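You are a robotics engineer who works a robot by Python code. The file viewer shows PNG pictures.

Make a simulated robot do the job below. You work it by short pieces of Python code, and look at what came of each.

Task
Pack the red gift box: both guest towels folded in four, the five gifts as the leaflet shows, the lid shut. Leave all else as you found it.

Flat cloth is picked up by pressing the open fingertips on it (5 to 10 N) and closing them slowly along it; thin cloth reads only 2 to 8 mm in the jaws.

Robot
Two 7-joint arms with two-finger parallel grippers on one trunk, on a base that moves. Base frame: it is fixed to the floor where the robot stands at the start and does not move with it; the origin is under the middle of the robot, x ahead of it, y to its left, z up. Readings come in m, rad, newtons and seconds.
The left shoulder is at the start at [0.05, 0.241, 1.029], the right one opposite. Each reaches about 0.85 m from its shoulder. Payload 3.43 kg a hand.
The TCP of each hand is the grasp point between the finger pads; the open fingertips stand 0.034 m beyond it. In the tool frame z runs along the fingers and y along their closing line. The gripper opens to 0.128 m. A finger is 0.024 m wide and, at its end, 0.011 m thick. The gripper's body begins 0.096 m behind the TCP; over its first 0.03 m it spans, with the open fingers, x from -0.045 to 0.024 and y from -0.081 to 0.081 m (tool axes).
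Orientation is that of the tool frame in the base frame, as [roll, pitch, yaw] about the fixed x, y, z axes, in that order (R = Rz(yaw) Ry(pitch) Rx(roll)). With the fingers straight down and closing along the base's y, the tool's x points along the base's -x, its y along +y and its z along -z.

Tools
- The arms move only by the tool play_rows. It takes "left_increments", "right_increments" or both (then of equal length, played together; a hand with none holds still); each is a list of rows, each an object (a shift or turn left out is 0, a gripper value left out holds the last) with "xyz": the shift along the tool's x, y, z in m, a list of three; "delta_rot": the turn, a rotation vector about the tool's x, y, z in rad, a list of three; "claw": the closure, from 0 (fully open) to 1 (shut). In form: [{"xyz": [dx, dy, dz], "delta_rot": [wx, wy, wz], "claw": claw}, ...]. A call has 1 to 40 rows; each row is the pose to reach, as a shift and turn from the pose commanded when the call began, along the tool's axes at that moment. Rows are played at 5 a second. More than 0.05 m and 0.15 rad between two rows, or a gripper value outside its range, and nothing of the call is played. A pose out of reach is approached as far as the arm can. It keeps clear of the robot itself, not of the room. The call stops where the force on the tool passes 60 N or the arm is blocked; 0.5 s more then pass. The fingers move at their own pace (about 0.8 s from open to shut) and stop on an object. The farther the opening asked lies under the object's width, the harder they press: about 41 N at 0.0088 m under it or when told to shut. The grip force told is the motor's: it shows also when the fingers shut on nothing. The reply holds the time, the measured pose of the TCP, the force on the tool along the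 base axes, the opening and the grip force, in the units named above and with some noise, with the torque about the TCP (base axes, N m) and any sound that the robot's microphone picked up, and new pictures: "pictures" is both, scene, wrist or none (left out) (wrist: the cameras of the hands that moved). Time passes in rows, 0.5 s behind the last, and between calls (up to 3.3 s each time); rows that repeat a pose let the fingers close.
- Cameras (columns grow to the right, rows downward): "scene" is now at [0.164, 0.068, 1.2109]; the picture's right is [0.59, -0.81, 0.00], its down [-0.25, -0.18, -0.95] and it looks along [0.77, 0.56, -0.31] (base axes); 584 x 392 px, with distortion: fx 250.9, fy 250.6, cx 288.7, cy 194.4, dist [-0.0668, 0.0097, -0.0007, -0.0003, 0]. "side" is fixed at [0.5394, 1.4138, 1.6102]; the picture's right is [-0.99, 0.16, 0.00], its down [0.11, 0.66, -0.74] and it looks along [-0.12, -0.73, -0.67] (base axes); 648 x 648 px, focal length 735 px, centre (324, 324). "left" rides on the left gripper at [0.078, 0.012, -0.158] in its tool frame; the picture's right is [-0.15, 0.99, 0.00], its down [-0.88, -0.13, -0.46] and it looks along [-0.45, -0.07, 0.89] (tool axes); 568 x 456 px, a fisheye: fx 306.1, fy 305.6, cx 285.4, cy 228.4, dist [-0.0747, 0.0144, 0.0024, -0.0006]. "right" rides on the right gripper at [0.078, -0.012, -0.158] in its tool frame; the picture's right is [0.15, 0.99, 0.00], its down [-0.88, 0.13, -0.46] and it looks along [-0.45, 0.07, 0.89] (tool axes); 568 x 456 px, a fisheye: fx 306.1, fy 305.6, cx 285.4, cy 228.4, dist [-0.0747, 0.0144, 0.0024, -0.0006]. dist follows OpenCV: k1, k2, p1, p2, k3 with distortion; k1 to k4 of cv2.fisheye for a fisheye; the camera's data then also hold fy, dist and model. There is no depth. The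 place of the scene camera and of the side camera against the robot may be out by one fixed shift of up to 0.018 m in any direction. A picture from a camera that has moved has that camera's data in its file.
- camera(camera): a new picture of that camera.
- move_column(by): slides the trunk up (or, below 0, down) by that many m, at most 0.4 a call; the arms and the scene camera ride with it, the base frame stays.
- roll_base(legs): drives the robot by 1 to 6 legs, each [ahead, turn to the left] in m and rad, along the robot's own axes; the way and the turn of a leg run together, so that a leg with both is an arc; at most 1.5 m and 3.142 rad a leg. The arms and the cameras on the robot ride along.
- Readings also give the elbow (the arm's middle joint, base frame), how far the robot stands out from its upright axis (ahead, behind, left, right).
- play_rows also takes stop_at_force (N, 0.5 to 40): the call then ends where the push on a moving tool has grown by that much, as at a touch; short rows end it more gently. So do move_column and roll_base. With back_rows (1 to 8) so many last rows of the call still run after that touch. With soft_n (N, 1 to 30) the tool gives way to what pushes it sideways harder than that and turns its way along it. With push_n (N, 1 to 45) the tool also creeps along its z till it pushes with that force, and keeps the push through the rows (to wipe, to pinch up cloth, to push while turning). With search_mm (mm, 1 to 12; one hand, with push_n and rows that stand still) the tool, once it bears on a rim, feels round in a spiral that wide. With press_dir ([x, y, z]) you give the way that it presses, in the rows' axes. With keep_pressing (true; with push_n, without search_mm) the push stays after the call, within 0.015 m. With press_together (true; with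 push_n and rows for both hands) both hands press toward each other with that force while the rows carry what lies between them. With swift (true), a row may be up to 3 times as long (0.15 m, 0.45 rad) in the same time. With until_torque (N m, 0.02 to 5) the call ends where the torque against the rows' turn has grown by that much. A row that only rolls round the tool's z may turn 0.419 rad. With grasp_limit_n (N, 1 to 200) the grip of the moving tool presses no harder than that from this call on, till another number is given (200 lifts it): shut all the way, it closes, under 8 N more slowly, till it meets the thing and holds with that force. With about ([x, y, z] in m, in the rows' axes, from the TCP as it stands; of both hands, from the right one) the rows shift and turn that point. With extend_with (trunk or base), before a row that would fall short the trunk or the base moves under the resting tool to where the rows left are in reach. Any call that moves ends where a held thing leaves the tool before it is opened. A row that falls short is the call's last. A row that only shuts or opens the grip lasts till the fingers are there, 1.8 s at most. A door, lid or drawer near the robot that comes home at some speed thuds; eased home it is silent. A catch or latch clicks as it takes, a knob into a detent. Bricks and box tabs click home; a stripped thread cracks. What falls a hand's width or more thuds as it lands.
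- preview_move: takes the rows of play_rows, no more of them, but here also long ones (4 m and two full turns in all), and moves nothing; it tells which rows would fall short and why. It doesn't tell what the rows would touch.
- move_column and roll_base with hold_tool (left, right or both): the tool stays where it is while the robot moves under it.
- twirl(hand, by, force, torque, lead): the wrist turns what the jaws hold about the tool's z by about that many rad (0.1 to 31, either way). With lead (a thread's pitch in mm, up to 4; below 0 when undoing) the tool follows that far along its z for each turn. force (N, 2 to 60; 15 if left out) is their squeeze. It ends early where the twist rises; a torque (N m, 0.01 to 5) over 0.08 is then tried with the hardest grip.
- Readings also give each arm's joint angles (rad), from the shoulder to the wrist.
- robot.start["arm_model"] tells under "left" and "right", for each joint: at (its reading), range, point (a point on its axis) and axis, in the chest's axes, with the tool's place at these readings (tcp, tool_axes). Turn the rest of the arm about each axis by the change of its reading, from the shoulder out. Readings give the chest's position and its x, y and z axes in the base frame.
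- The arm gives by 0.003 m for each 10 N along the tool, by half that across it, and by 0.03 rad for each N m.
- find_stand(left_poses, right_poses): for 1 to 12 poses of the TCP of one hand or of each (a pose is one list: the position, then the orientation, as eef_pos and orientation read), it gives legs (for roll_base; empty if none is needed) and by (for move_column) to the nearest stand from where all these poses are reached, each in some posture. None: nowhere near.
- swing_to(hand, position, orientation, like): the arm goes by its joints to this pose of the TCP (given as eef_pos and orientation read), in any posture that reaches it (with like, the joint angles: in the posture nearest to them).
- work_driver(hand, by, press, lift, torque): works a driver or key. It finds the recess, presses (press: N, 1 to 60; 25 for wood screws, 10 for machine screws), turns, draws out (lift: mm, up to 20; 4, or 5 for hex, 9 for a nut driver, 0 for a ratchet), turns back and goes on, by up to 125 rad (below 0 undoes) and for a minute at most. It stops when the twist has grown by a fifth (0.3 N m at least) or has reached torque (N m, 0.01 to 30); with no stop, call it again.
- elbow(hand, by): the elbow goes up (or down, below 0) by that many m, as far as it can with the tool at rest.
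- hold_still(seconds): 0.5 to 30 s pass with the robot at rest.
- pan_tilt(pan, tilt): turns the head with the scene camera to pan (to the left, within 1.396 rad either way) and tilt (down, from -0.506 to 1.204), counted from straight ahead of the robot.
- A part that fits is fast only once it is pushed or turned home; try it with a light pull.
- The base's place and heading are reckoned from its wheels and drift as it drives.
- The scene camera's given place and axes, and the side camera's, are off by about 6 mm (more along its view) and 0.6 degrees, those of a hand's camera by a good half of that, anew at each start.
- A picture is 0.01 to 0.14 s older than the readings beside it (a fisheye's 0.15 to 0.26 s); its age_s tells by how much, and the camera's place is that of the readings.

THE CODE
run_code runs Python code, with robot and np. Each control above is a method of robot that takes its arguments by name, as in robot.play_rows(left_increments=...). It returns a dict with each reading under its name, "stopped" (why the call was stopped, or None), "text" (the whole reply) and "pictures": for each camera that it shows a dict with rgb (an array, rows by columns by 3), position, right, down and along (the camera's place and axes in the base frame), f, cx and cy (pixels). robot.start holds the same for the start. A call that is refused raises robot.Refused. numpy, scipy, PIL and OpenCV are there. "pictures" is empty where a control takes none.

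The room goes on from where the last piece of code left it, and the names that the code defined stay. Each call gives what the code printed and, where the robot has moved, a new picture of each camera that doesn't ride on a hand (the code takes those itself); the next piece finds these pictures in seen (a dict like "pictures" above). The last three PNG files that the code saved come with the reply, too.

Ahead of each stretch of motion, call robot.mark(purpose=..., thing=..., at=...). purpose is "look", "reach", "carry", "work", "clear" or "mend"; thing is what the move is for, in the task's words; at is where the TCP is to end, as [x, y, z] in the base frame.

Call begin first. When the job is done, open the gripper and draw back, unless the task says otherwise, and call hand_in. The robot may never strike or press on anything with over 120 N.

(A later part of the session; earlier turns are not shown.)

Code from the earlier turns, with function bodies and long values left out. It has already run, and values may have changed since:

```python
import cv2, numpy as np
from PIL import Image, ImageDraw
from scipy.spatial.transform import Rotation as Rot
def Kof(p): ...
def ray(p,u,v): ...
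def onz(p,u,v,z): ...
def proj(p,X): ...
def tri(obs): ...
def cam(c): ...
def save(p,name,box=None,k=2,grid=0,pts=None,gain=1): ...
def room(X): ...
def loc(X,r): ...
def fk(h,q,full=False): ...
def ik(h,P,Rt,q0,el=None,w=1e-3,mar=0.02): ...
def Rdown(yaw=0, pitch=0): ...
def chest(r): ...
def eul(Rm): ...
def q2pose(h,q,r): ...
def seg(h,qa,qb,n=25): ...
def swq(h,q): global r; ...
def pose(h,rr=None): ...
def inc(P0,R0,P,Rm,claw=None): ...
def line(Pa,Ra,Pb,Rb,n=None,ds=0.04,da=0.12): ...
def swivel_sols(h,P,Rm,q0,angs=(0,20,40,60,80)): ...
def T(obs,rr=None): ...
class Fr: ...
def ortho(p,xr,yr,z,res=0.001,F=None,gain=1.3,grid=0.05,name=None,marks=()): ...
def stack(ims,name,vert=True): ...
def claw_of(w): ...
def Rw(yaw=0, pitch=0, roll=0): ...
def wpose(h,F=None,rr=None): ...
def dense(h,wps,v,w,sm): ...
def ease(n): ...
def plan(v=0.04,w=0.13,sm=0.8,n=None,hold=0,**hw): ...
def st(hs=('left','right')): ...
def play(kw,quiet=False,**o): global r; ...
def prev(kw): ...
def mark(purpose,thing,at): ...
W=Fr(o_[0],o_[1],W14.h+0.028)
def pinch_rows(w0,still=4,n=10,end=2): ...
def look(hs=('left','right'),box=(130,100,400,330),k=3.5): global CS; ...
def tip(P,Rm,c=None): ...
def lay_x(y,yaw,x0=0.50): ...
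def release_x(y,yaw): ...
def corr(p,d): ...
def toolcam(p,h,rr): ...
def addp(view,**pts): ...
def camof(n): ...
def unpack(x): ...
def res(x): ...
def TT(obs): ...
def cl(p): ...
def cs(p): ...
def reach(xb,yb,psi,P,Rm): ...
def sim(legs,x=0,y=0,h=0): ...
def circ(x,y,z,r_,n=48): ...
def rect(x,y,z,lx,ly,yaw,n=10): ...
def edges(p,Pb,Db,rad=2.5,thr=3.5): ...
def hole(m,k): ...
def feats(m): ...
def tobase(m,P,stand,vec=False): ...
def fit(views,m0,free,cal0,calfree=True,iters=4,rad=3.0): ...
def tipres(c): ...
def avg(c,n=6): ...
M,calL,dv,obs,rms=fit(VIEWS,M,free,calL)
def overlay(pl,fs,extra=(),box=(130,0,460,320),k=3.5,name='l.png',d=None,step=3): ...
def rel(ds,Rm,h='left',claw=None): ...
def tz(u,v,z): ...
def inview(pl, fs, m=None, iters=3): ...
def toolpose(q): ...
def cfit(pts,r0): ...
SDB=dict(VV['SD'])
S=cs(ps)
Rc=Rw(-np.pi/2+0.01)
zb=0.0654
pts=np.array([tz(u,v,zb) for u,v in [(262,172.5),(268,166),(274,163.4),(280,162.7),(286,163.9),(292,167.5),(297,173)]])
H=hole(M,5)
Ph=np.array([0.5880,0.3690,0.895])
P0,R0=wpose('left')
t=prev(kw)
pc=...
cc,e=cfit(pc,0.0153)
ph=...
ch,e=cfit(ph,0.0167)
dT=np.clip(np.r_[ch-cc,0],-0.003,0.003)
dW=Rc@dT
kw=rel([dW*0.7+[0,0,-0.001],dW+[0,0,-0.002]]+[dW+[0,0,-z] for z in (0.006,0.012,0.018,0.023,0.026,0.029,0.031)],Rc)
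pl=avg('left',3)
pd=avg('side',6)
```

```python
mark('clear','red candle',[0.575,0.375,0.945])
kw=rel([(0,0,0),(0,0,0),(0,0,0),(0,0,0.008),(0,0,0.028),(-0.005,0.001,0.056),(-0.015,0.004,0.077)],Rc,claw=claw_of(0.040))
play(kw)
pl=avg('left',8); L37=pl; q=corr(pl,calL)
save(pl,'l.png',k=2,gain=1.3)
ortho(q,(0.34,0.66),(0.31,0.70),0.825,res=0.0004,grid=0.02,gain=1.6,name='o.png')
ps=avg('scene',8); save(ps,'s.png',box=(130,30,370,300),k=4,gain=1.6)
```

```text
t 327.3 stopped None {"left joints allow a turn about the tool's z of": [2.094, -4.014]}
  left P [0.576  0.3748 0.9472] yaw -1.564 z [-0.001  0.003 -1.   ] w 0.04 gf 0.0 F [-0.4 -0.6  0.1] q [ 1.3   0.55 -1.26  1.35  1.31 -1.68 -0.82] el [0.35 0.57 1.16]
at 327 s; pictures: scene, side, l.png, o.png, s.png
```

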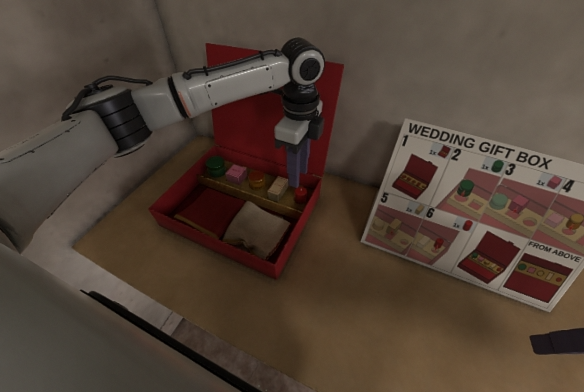

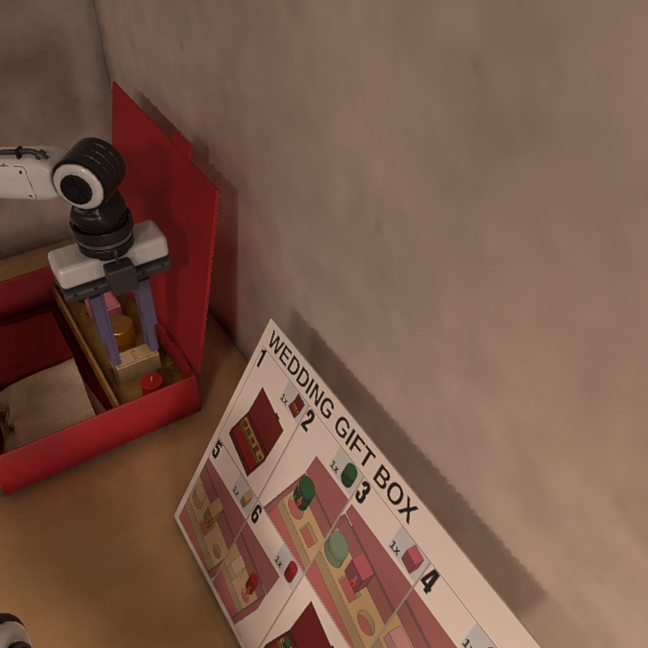

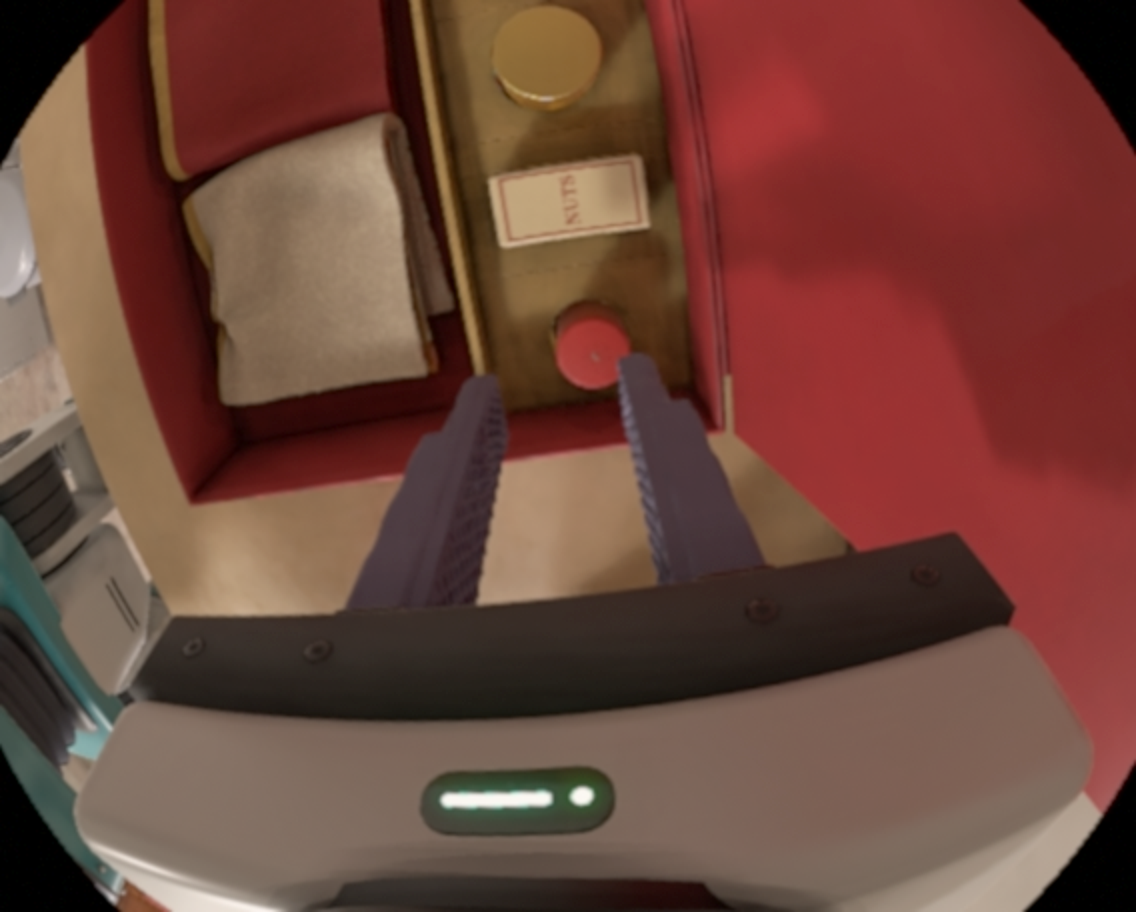

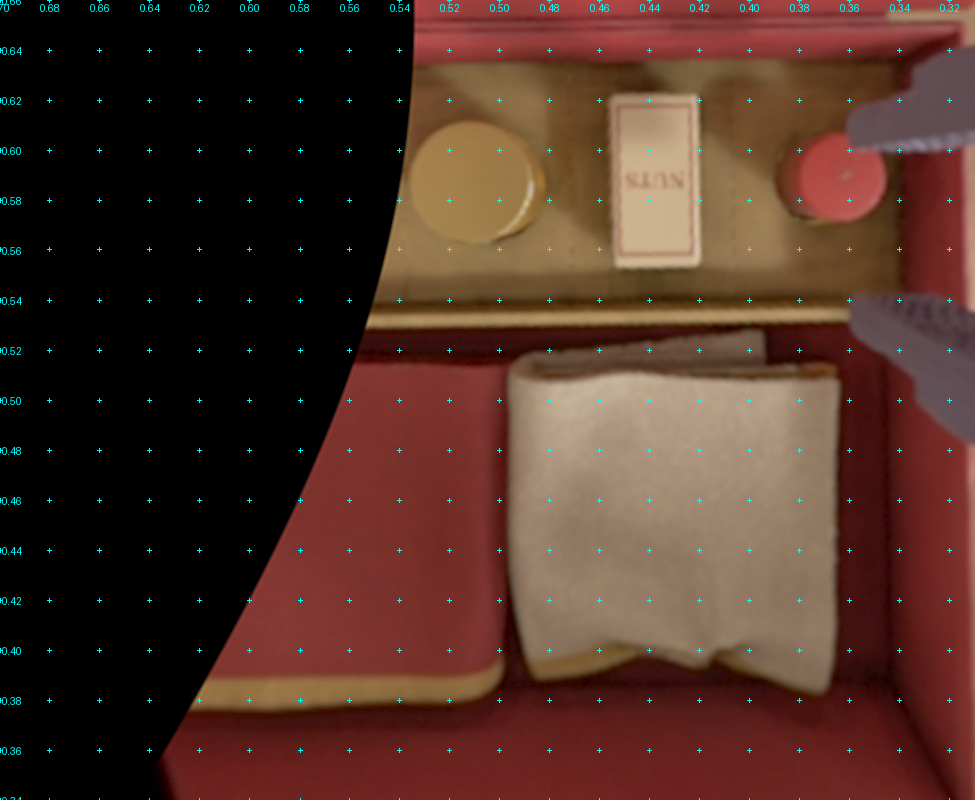

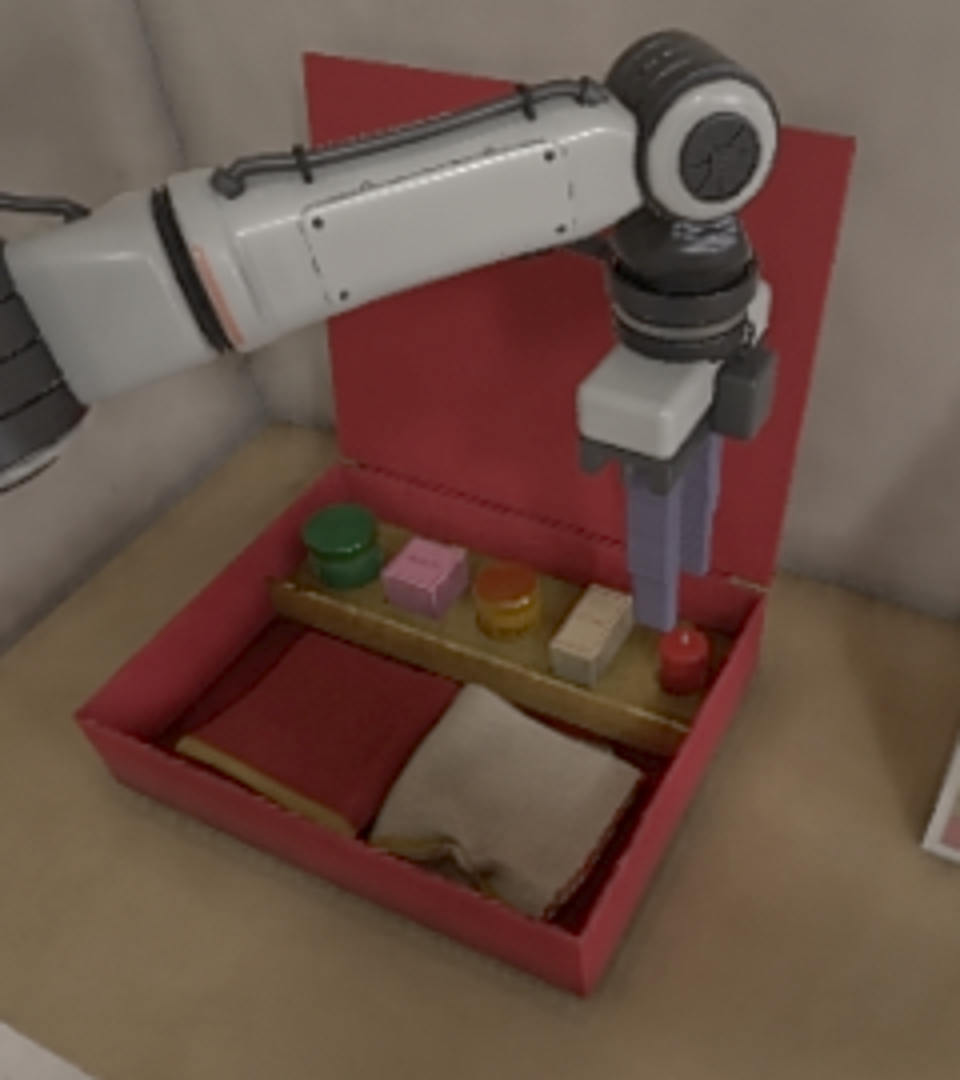

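```python
save(S,'s.png',box=(270,35,355,80),k=12,gain=1.6,grid=10)
pd=avg('side',10); save(pd,'d.png',box=(160,115,235,205),k=10,gain=1.5,grid=10); save(pd,'d2.png',box=(165,345,225,420),k=10,gain=1.6,grid=10)
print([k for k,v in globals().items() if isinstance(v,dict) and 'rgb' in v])
```

```text
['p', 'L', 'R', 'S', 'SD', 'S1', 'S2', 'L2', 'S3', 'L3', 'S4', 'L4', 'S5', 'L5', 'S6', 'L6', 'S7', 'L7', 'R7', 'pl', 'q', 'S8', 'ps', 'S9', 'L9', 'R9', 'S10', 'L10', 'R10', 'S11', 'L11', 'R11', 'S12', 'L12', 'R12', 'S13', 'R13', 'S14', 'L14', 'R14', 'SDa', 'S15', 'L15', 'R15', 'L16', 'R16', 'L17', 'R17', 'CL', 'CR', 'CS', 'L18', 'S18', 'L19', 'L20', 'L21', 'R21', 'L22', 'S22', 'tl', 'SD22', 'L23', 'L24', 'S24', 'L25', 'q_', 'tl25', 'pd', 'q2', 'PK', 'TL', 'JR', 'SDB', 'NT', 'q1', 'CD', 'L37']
at 327 s; pictures: s.png, d.png, d2.png
```

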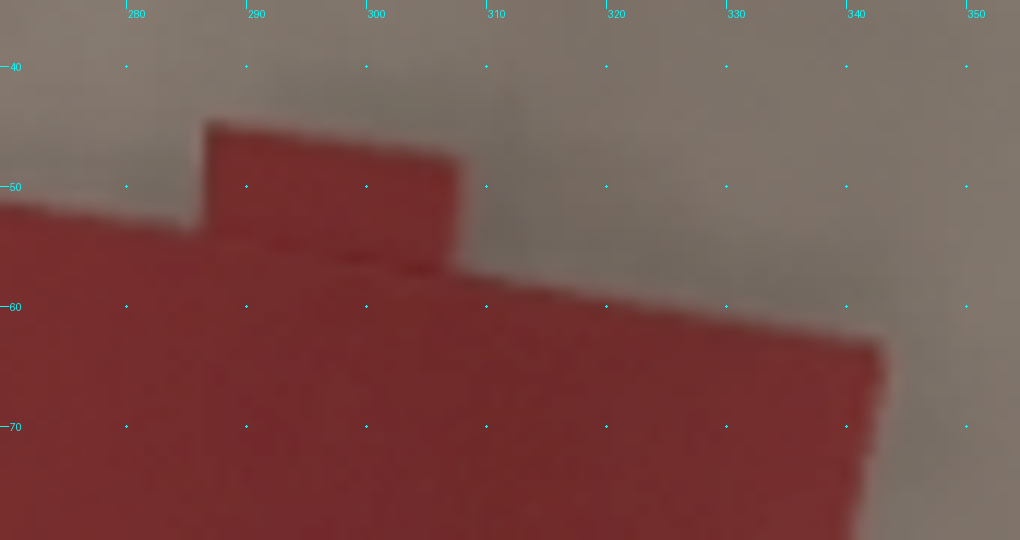

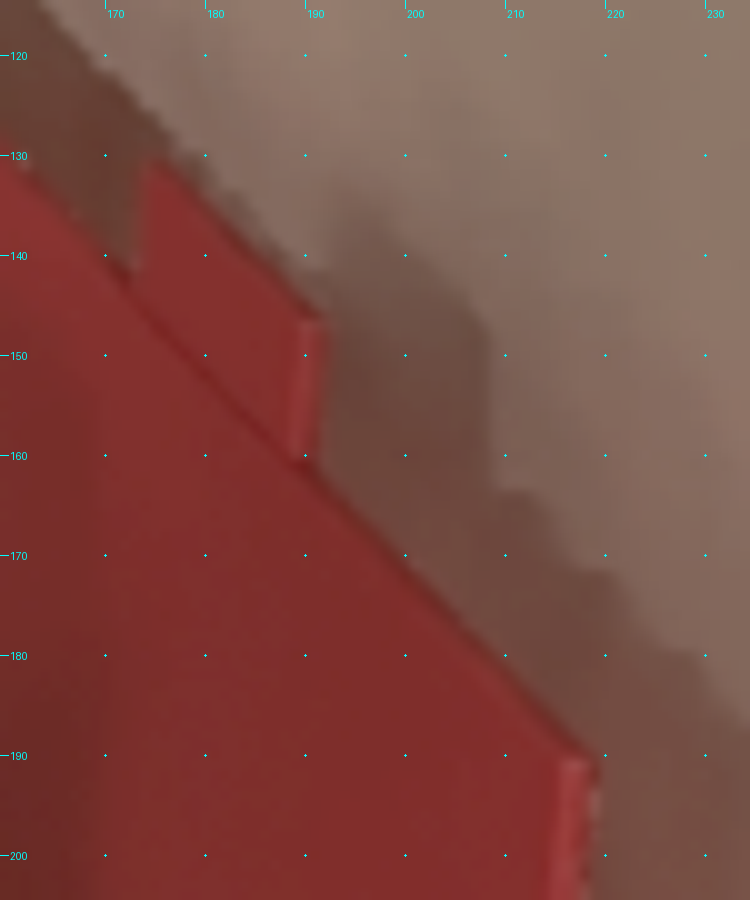

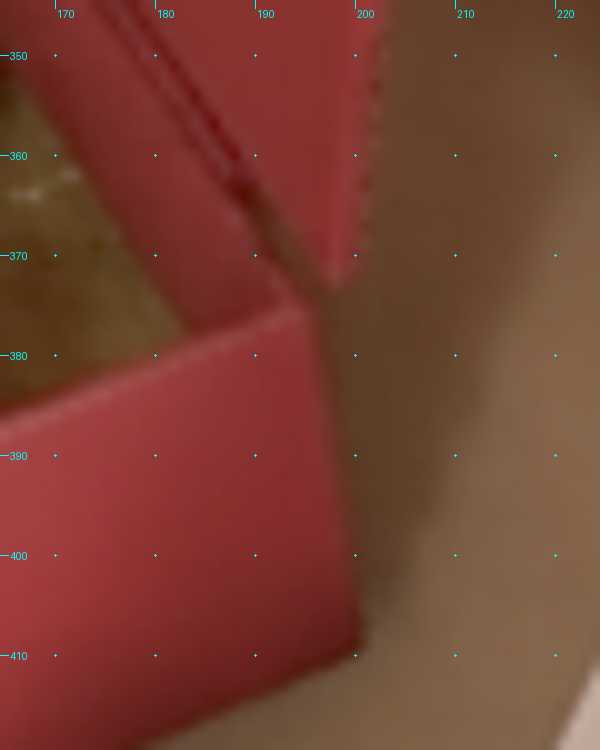

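```python
for n,a,b in [('tab TL',(286.5,44.3),(173.8,129.5)),('tab TR',(308,47.5),(189.5,146.3)),('tab BL',(286.2,54),(173,143.5)),('tab BR',(307,57),(188,161)),('lid TR',(343.3,62.7),(215.8,190.3)),('lid TL',(205.7,42.5),(112.3,81.5)),('lid BR',(321.5,177),(197,373.5))]:
    print(n,TT([(S,*a),(SDB,*b)]))
q=corr(L37,calL)
a=ortho(q,(0.34,0.41),(0.31,0.46),0.869,res=0.0002,grid=0.01,gain=1.6); b=ortho(q,(0.61,0.68),(0.31,0.46),0.869,res=0.0002,grid=0.01,gain=1.6)
stack([b,a],'o.png')
ims=[]
for n in ['S5','S6','S7','S8','S9','S10']:
    p=globals()[n]; print(n,W.w(p['position']).round(2),(np.array(p['along'])@W.R).round(2))
    im=Image.fromarray((255*(p['rgb']/255.)**(1/1.4)).astype(np.uint8)); d_=ImageDraw.Draw(im)
    t=np.linspace(0,2*np.pi,60); P=np.stack([-0.09+0.29*np.cos(t),0.172+0.29*np.sin(t),0*t],1); Pb=W.b(P)
    ok=((Pb-p['position'])@p['along'])>0.3
    for (u,v),o in zip(proj(p,Pb),ok):
        if o: d_.ellipse([u-1,v-1,u+1,v+1],fill=(0,255,0))
    d_.text((5,5),n,fill=(255,255,0)); ims.append(im)
o=Image.new('RGB',(584*2,392*3))
for i,im in enumerate(ims): o.paste(im,((i%2)*584,(i//2)*392))
o.save('room.png')
```

```text
tab TL (array([0.704 , 0.4543, 1.1611]), [[-0.4, -1.2], [0.4, 2.0]])
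tab TR (array([0.7035, 0.405 , 1.1607]), [[-0.4, -1.1], [0.3, 1.9]])
tab BL (array([0.7001, 0.4538, 1.143 ]), [[-0.5, -1.3], [0.4, 2.2]])
tab BR (array([0.699 , 0.4046, 1.143 ]), [[-0.3, -0.9], [0.2, 1.5]])
lid TR (array([0.6994, 0.3262, 1.1428]), [[-0.2, -0.8], [0.1, 1.4]])
lid TL (array([0.6962, 0.669 , 1.1455]), [[-0.6, -1.2], [0.6, 2.0]])
lid BR (array([0.644 , 0.3303, 0.8712]), [[-0.2, -0.7], [-0.3, 1.4]])
S5 [-3.38 -3.2   1.19] [ 0.47 -0.74 -0.48]
S6 [-2.61 -4.05  1.19] [ 0.76  0.43 -0.48]
S7 [-0.38 -4.01  1.18] [ 0.07  0.85 -0.52]
S8 [-0.38 -4.01  1.37] [ 0.07  0.85 -0.52]
S9 [-0.38 -4.01  1.37] [ 0.07  0.85 -0.52]
S10 [-0.34 -3.42  1.37] [ 0.07  0.85 -0.52]
at 327 s; pictures: o.png, room.png
```

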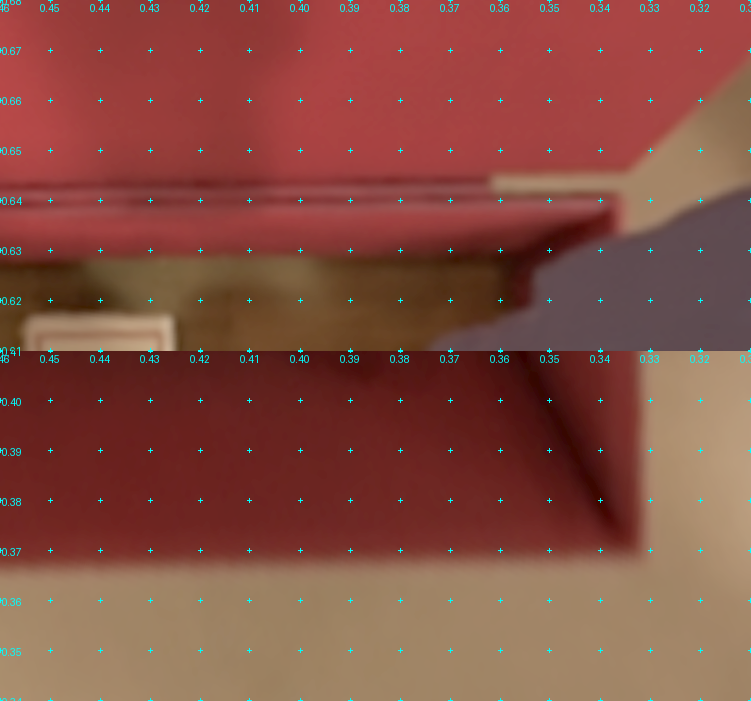

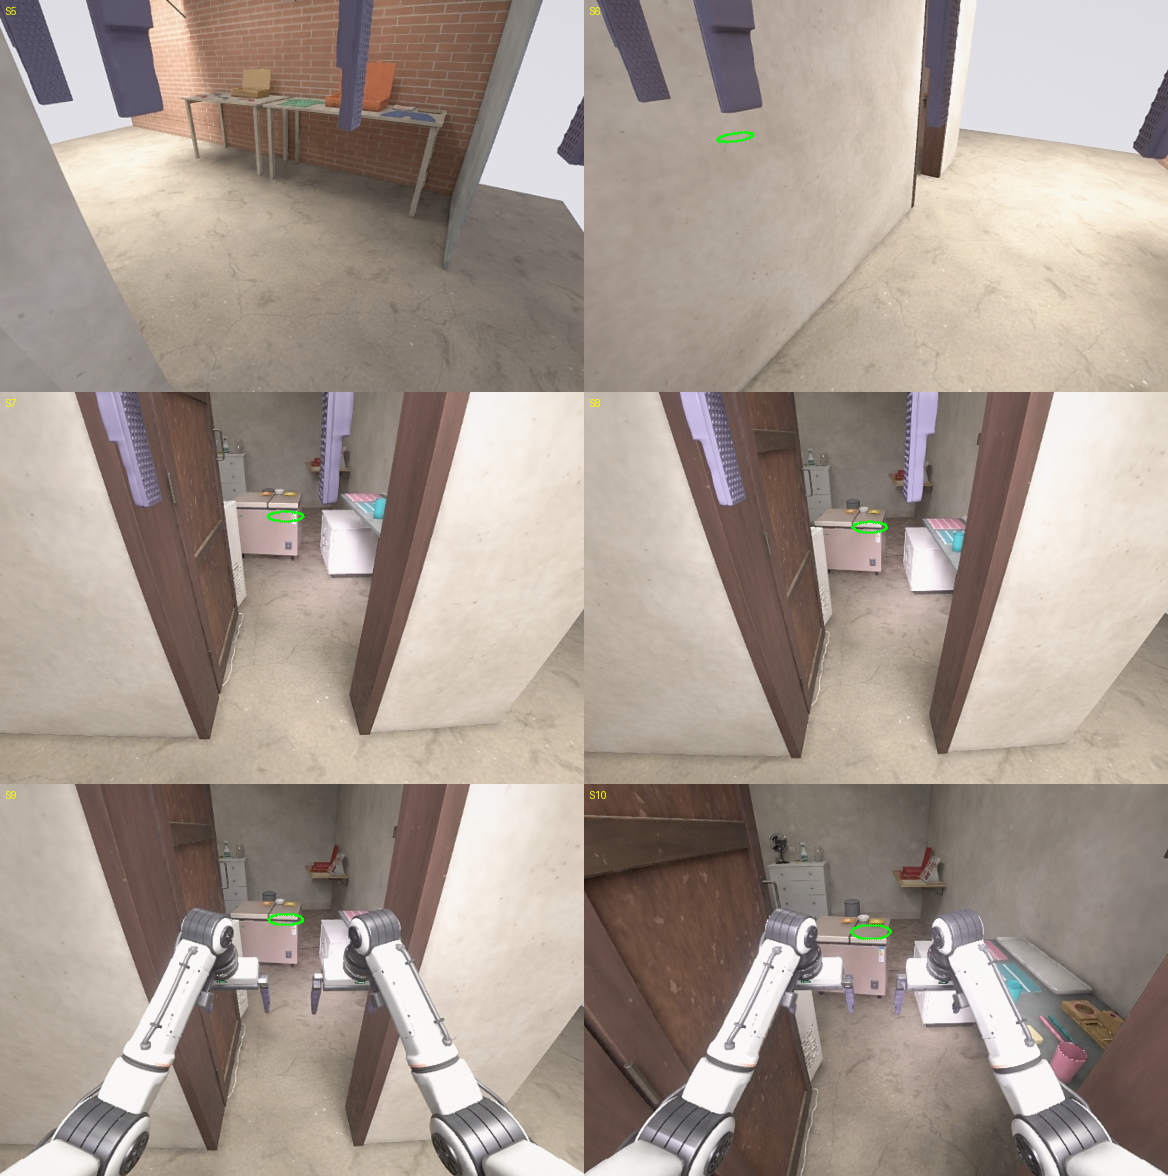

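```python
ims=[]
for n in ['S11','S12','S13','S14','S15','S18']:
    p=globals()[n]; print(n,W.w(p['position']).round(2),(np.array(p['along'])@W.R).round(2))
    im=Image.fromarray((255*(p['rgb']/255.)**(1/1.4)).astype(np.uint8)); d_=ImageDraw.Draw(im)
    t=np.linspace(0,2*np.pi,60); P=np.stack([-0.10+0.29*np.cos(t),0.172+0.29*np.sin(t),0*t],1); Pb=W.b(P)
    ok=((Pb-p['position'])@p['along'])>0.3
    for (u,v),o in zip(proj(p,Pb),ok):
        if o: d_.ellipse([u-1,v-1,u+1,v+1],fill=(0,255,0))
    d_.text((5,5),n,fill=(255,255,0)); ims.append(im)
o=Image.new('RGB',(584*2,392*3))
for i,im in enumerate(ims): o.paste(im,((i%2)*584,(i//2)*392))
o.save('room.png')
```

```text
S11 [-0.29 -2.34  1.35] [-0.43  0.59 -0.68]
S12 [-0.51 -1.93  1.33] [-0.51  0.17 -0.84]
S13 [-0.96 -0.36  1.33] [ 0.09  0.53 -0.84]
S14 [-0.16 -0.    1.36] [ 0.76 -0.02 -0.65]
S15 [0.16 0.01 1.34] [ 0.58  0.06 -0.81]
S18 [0.16 0.01 1.34] [ 0.58  0.06 -0.81]
at 327 s; pictures: room.png
```

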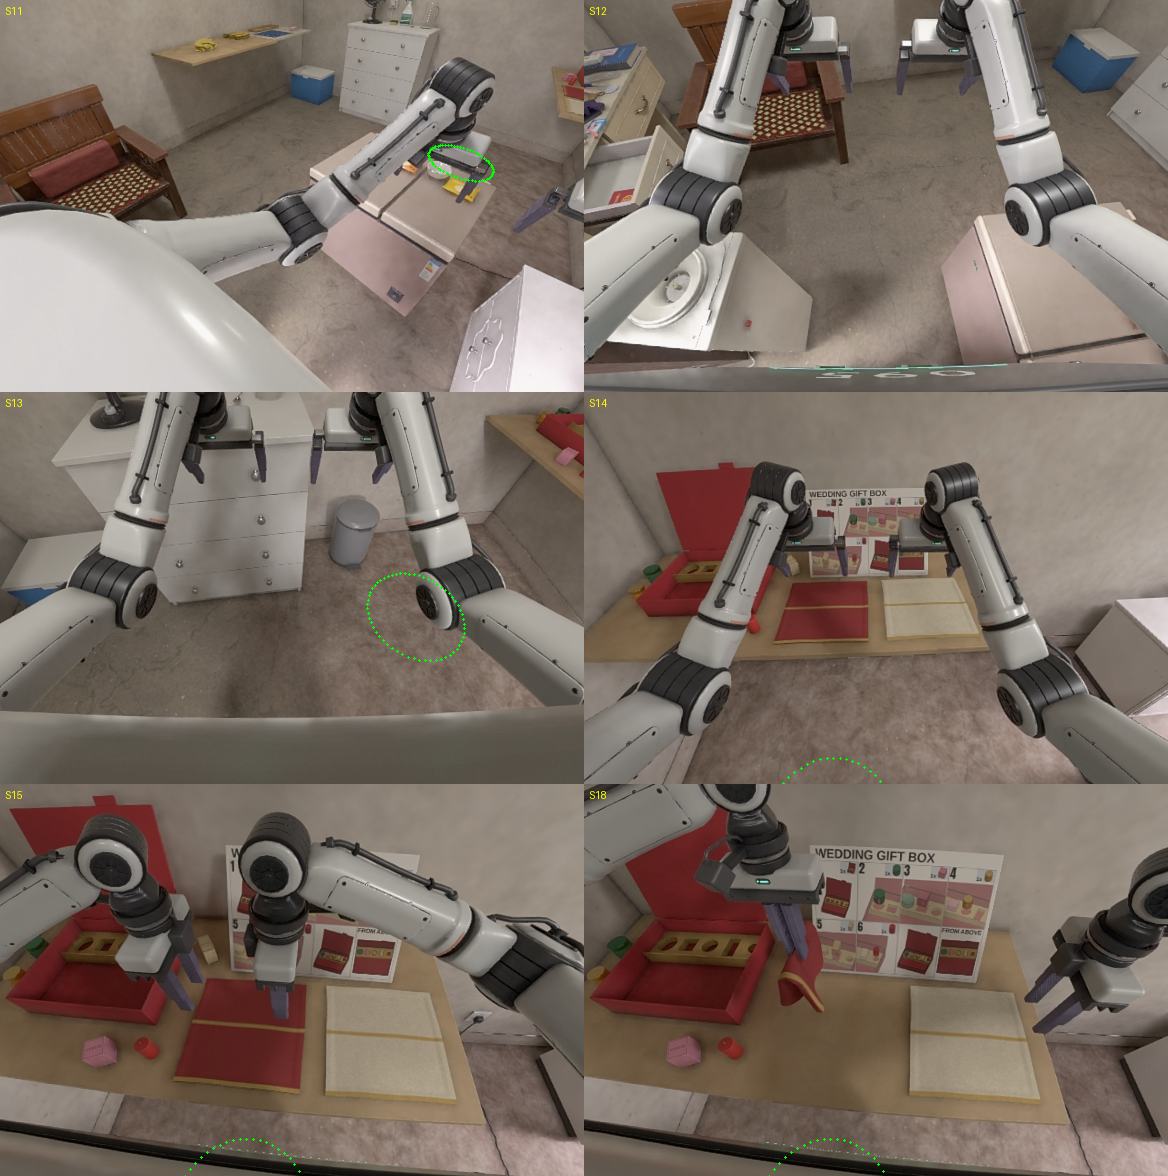

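```python
HG=np.array([0.643,0.870]); RT=0.297; TH0=-11.8; YT=0.4295; TK=0.0035
def cage(th,hg=None):
    hg=HG if hg is None else hg
    p=np.radians(np.interp(th,[-12,68,90],[39,38,46])); d=np.interp(th,[-12,10,50,90],[0.0165,0.014,0.017,0.013])
    t=np.radians(th); u=np.array([-np.sin(t),np.cos(t)]); nb=np.array([np.cos(t),np.sin(t)])
    T=hg+RT*u+TK/2*nb; f=np.array([np.sin(p),-np.cos(p)]); c=np.array([np.cos(p),np.sin(p)])
    cT=0.5*d*np.tan(p-t)
    return T+d*f-cT*c,p,f,c
def lidfree(C,p,w,th,hg,R_):
    f=np.array([np.sin(p),-np.cos(p)]); c=np.array([np.cos(p),np.sin(p)]); t=np.radians(th); u=np.array([-np.sin(t),np.cos(t)]); nb=np.array([np.cos(t),np.sin(t)])
    s=np.linspace(R_-0.08,R_,161)[:,None]; Q=np.vstack([hg+s*u,hg+s*u+TK*nb])-C; a=Q@f; b=np.abs(Q@c)
    hit=((a<0)&(b>w/2)&(b<w/2+0.016)).any(); Tt=hg+R_*u-C
    return (not hit) and (Tt@f<0) and abs(Tt@c)<w/2, -(Tt@f)
for th,w in [(-11.8,0.036),(-5,0.03),(0,0.025),(10,0.025),(30,0.025),(50,0.025),(70,0.025),(80,0.025),(90,0.025)]:
    C,p,f,c=cage(th); out=[]
    for dh,dr in [((0,0),0),((0.003,0),0),((-0.003,0),0),((0,0),0.004),((0,0),-0.004)]:
        ok=[(x,lidfree(C,p,w,x,HG+dh,RT+dr)) for x in np.arange(th-6,th+6,0.1)]; ok=[(x,o[1]) for x,o in ok if o[0]]
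        out.append('[%.1f %.1f d%.0f-%.0f]'%(ok[0][0]-th,ok[-1][0]-th,ok[0][1]*1e3,ok[-1][1]*1e3) if ok else 'none')
    print(th,C.round(4),' '.join(out))
def lidwp(th,back=0,dx=0,cl=None):
    C,p,f,c=cage(th); C=C-back*f; Rm=Rw(-np.pi/2+0.008,p); return tip([C[0]+dx,YT,C[1]],Rm,cl)
P0,R0=wpose('left')
for dx in [0.11,0.12,0.13]:
    wps=[(np.array([0.52+dx,0.40,1.08]),Rw(-np.pi/2,0.4),None),lidwp(TH0,0.06,dx),lidwp(TH0,0,dx)]+[lidwp(t,0,dx) for t in np.arange(-5,91,5)]+[lidwp(90,0.04,dx)]
    print(dx,robot.preview_move(left_increments=[inc(P0,R0,w[0],w[1],None) for w in wps])['text'])
```

```text
-11.8 [0.708  1.1412] [-2.1 0.7 d9-21] [-1.4 1.3 d10-21] [-2.9 0.0 d8-20] [-1.1 0.7 d16-23] [-3.7 0.7 d0-18]
-5 [0.6746 1.1487] [-1.6 0.7 d11-19] [-1.0 1.4 d11-20] [-2.3 0.1 d10-19] [-0.9 0.7 d16-22] [-3.2 0.7 d2-17]
0 [0.6495 1.1514] [-1.2 0.6 d12-18] [-0.6 1.3 d12-19] [-1.8 -0.0 d12-18] [-0.6 0.6 d17-21] [-1.9 0.6 d7-15]
10 [0.5989 1.1495] [-1.5 1.2 d11-18] [-1.0 1.8 d10-17] [-2.1 0.6 d11-18] [-1.1 1.2 d16-21] [-2.0 1.2 d6-14]
30 [0.5048 1.1152] [-1.8 1.9 d14-17] [-1.4 2.4 d13-15] [-2.3 1.4 d16-19] [-1.7 1.9 d18-21] [-2.0 1.9 d10-13]
50 [0.4285 1.05  ] [-1.8 1.7 d18-15] [-1.4 2.2 d16-12] [-2.2 1.3 d21-17] [-1.8 1.5 d22-19] [-1.8 1.9 d14-11]
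70 [0.3774 0.9644] [-1.0 1.4 d17-10] [-0.8 2.0 d14-7] [-1.3 0.9 d19-14] [-1.0 0.9 d20-15] [-1.0 1.9 d13-5]
80 [0.3642 0.9166] [-0.8 1.4 d15-8] [-0.6 1.9 d13-5] [-0.9 0.8 d18-12] [-0.8 0.7 d19-14] [-0.8 2.0 d12-3]
90 [0.3597 0.8672] [-0.6 1.3 d14-7] [-0.5 1.9 d11-3] [-0.6 0.7 d16-11] [-0.6 0.5 d17-13] [-0.6 2.1 d11-1]
0.11 left hand would fall short: row 24 (row 24: joint 4 at its end (1 is at the shoulder); short by 0.01 m and 0.0 rad; the last pose is in reach with the trunk moved by -0.3 m; with extend_with the robot looks for a place from which the rows are in reach)
0.12 every row is in reach
0.13 every row is in reach
at 327 s; pictures: scene, side
```

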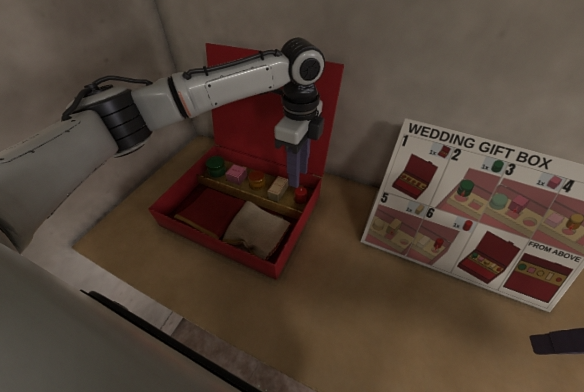

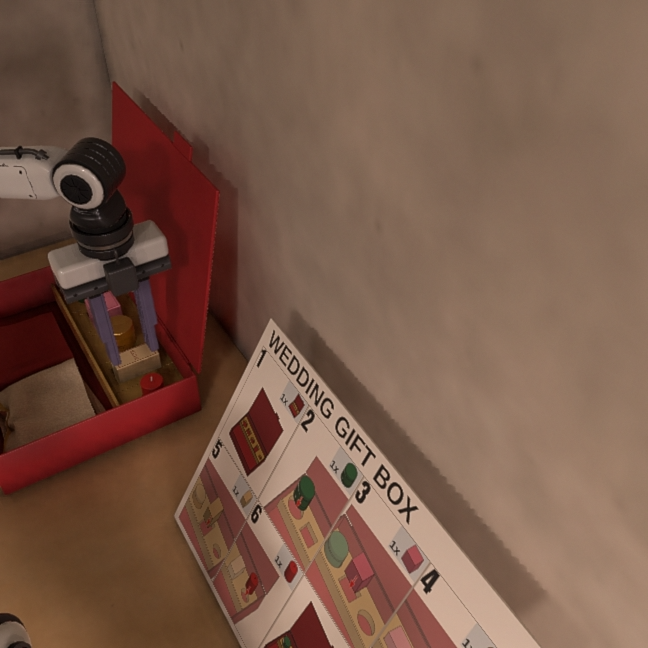

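```python
def cage(th,hg=None):
    hg=HG if hg is None else hg
    p=np.radians(np.interp(th,[-12,68,90],[39,38,46])); d=np.interp(th,[-12,10,50,90],[0.0165,0.015,0.020,0.017])
    t=np.radians(th); u=np.array([-np.sin(t),np.cos(t)]); nb=np.array([np.cos(t),np.sin(t)])
    T=hg+RT*u+TK/2*nb; f=np.array([np.sin(p),-np.cos(p)]); c=np.array([np.cos(p),np.sin(p)])
    cT=0.5*d*np.tan(p-t)
    return T+d*f-cT*c,p,f,c
mark('reach',"lid's tab",lidwp(TH0)[0])
r=robot.roll_base(legs=[[-0.125,0]]); st(); print(W.w([*r['robot x, y, heading'][:2],0]),r['robot x, y, heading'][2]-W.h)
if r['stopped'] is None:
    kw=plan(v=0.04,left=[(np.array([0.475,0.385,1.02]),Rw(-np.pi/2+0.008,0.15),claw_of(0.037)),(np.array([0.585,0.42,1.17]),Rw(-np.pi/2+0.008,0.6),None),lidwp(TH0,0.062),lidwp(TH0,0.030)])
    P0,R0=wpose('left')
    for row in kw['left_increments']:
        Rr=R0@Rot.from_rotvec(row['delta_rot']).as_matrix(); print((P0+R0@row['xyz']+0.034*Rr[:,2]).round(4),Rr[:,2].round(2))
    t=prev(kw)
```

```text
t 328.8 stopped None {}
  left P [0.4497 0.3752 0.9461] yaw -1.562 z [-0.003  0.003 -1.   ] w 0.04 gf 0.0 F [-0.2  0.1  0.1] q [ 1.3   0.55 -1.26  1.35  1.31 -1.68 -0.82] el [0.22 0.56 1.16]
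  right P [ 0.2628 -0.1234  0.98  ] yaw 0.304 z [ 0.152 -0.001 -0.988] w 0.0602 gf 0.1 F [-0.2 -0.2 -0.8] q [ 1.22  1.33 -1.23  2.33  1.38 -1.54  0.69] el [ 0.05 -0.36  1.2 ]
[-0.0967  0.1735  0.    ] 0.01200000000000001
[0.4554 0.3771 0.926 ] [ 0.03  0.   -1.  ]
[0.4668 0.3808 0.954 ] [ 0.08  0.   -1.  ]
[0.4838 0.3859 0.9877] [ 0.16  0.   -0.99]
[0.5064 0.3924 1.0186] [ 0.24  0.   -0.97]
[0.5308 0.3992 1.0489] [ 0.33  0.   -0.95]
[0.5552 0.4061 1.0793] [ 0.41  0.   -0.91]
[0.5794 0.4129 1.1101] [ 0.49 -0.   -0.87]
[0.6048 0.4193 1.1393] [ 0.55  0.   -0.83]
[0.634  0.4244 1.1638] [ 0.59  0.   -0.8 ]
[0.6636 0.4282 1.1785] [ 0.62 -0.   -0.78]
[0.6819 0.4294 1.1719] [ 0.63 -0.   -0.78]
[0.6891 0.4295 1.1645] [ 0.63 -0.   -0.78]
12 rows: every row is in reach
at 329 s; pictures: scene, side
```

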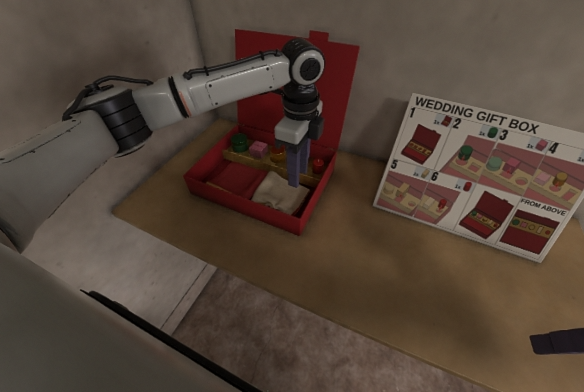

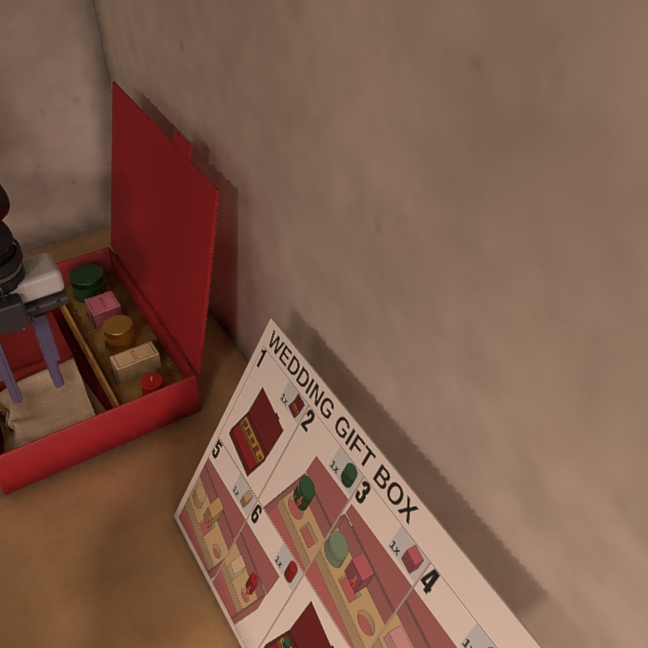

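```python
pl=avg('left',6); L38=pl; q=corr(pl,calL)
a=ortho(q,(0.345,0.40),(0.31,0.50),0.869,res=0.0002,grid=0.01,gain=1.6); b=ortho(q,(0.61,0.665),(0.31,0.50),0.869,res=0.0002,grid=0.01,gain=1.6)
stack([b,a],'o.png')
if 'every' in t:
    play(kw)
    pl=avg('left',6); L39=pl; q=corr(pl,calL)
    tabpts=np.array([[0.7037,0.4543,1.161],[0.7037,0.405,1.161],[0.6996,0.454,1.143],[0.6996,0.4046,1.143],[0.6994,0.3262,1.1428]])
    save(pl,'l.png',box=(130,40,450,320),k=3.3,gain=1.5,pts=proj(q,W.b(tabpts)),grid=20)
    pd=avg('side',8); save(pd,'d.png',box=(110,60,250,220),k=6,gain=1.5,grid=10)
```

```text
t 331.6 stopped None {"left joints allow a turn about the tool's z of": [1.745, -4.363]}
  left P [0.6664 0.4289 1.1912] yaw -1.568 z [ 0.626 -0.    -0.78 ] w 0.0365 gf 0.0 F [ 0.7 -0.6 -0.2] q [ 1.69  0.32 -1.13  0.69  1.05 -1.31 -1.26] el [0.25 0.5  1.27]
at 332 s; pictures: scene, side, o.png, l.png, d.png
```

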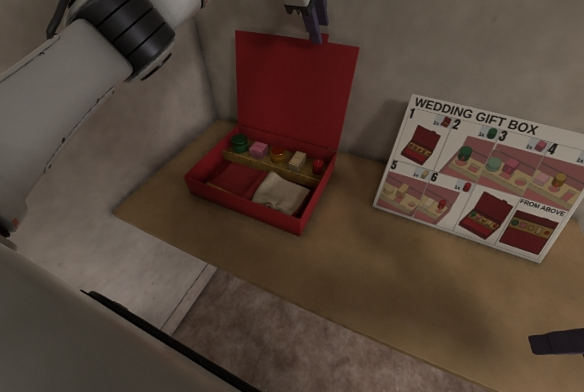

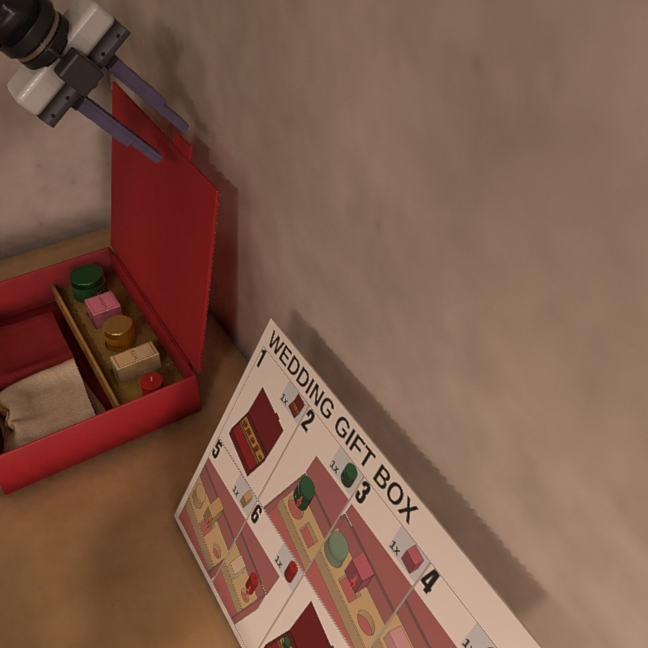

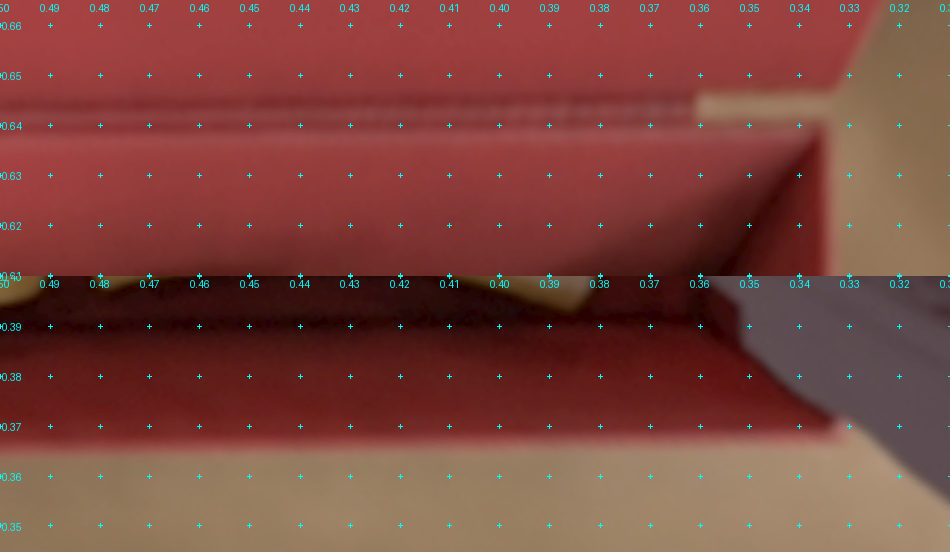

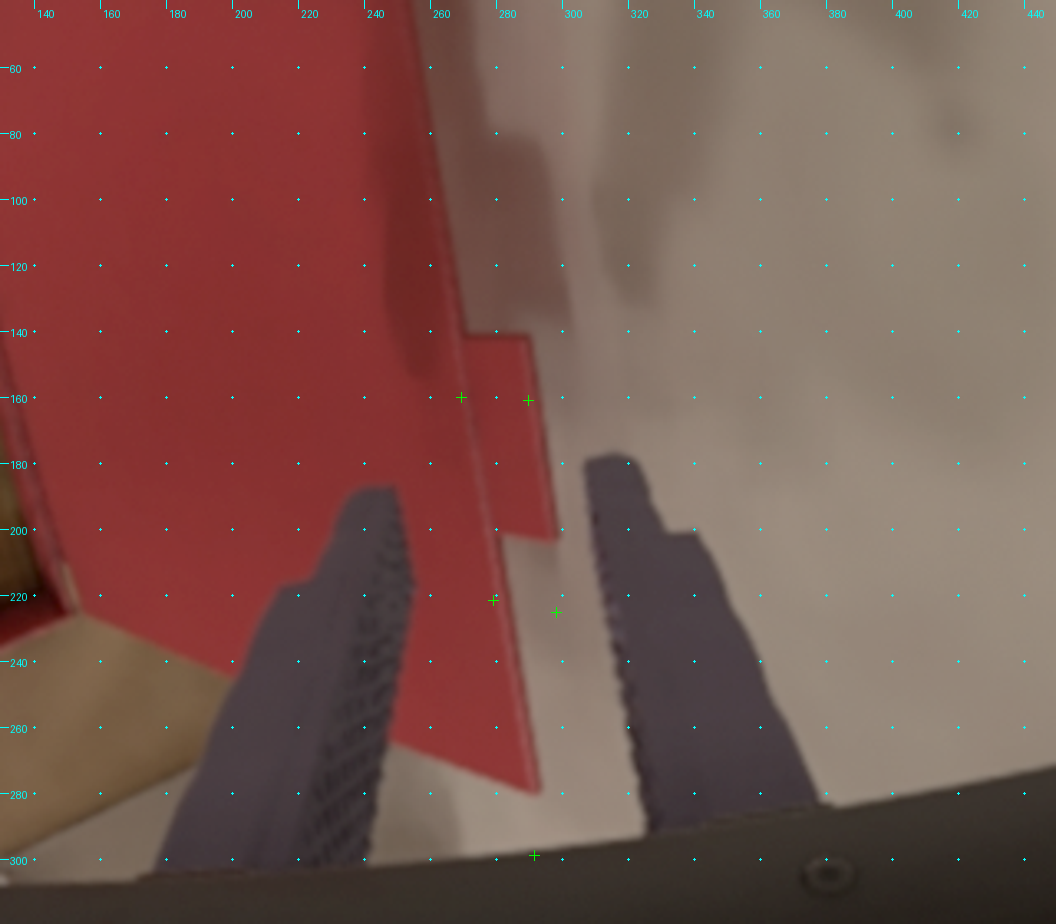

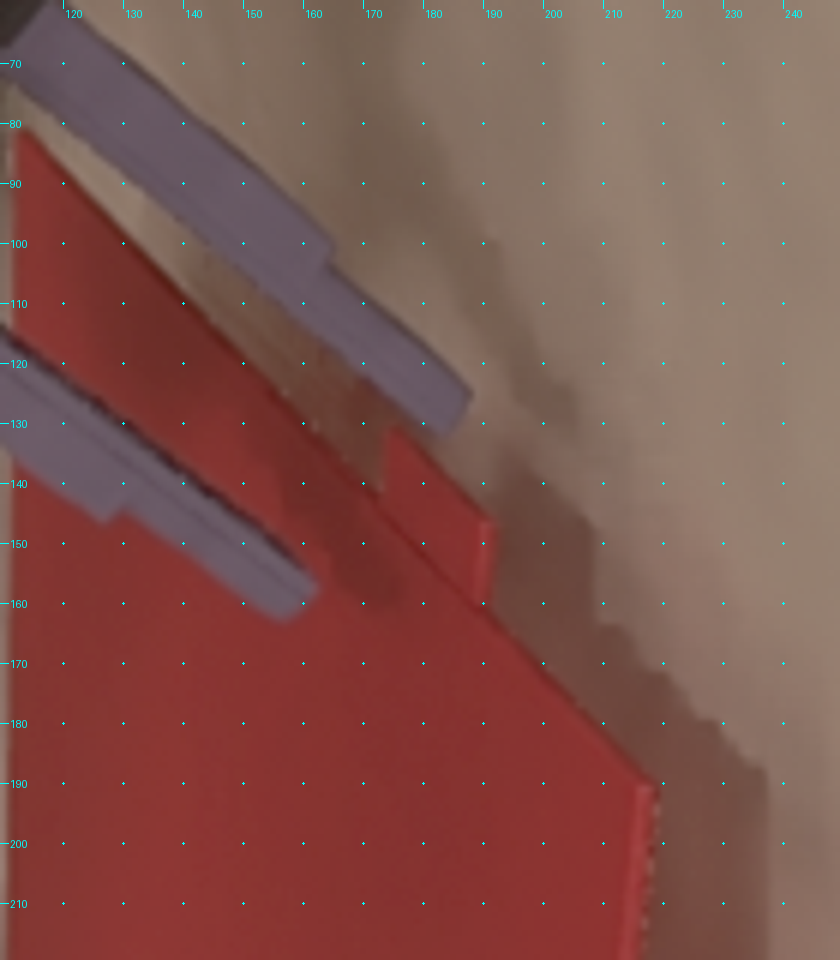

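```python
ps=avg('scene',10); S2_=cs(ps); q=corr(L39,calL)
P,Rm=wpose('left'); Pq,Rq_=toolpose(q); print(P,Pq,Rm[:,2],Rq_[:,2],Rm[:,0],Rq_[:,0])
w=r['left_gripper_width']
tips=np.array([P+Rm@[sx*0.009,sy*w/2,0.034] for sx in (-1,1) for sy in (-1,1)]); print(tips.round(4))
print('side',proj(SDB,W.b(tips)).round(1)); print('scene',proj(S2_,W.b(tips)).round(1)); print('hand',proj(q,W.b(tips)).round(1))
print('box corner in hand cam',proj(q,W.b(np.array([[0.641,0.332,0.869],[0.645,0.333,0.871],[0.6445,0.361,0.871]]))).round(1))
save(ps,'s.png',box=(275,0,375,70),k=10,gain=1.7,grid=10,pts=proj(S2_,W.b(np.vstack([tips,tabpts]))))
save(L39,'l.png',box=(130,120,340,300),k=5,gain=1.5,grid=10)
save(pd,'d.png',box=(140,105,230,200),k=10,gain=1.5,grid=10,pts=proj(SDB,W.b(tips)))
```

```text
[0.6664 0.4289 1.1912] [0.6687 0.4332 1.19  ] [ 0.6261 -0.0003 -0.7797] [ 0.6248  0.0024 -0.7808] [-0.0032  1.     -0.003 ] [-0.0042  1.     -0.0003]
[[0.6735 0.4198 1.1533]
 [0.702  0.42   1.1761]
 [0.6734 0.4378 1.1532]
 [0.7019 0.438  1.1761]]
side [[162.4 154.9]
 [182.  131.6]
 [156.8 148.8]
 [176.1 125.8]]
scene [[317.7  38.1]
 [322.6  24.2]
 [310.6  37.2]
 [315.4  23.4]]
hand [[255.4 219.4]
 [308.4 212.5]
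 [250.6 195.2]
 [305.4 187.8]]
box corner in hand cam [[150.1 231.8]
 [152.4 230.7]
 [146.8 214.6]]
at 332 s; pictures: s.png, l.png, d.png
```

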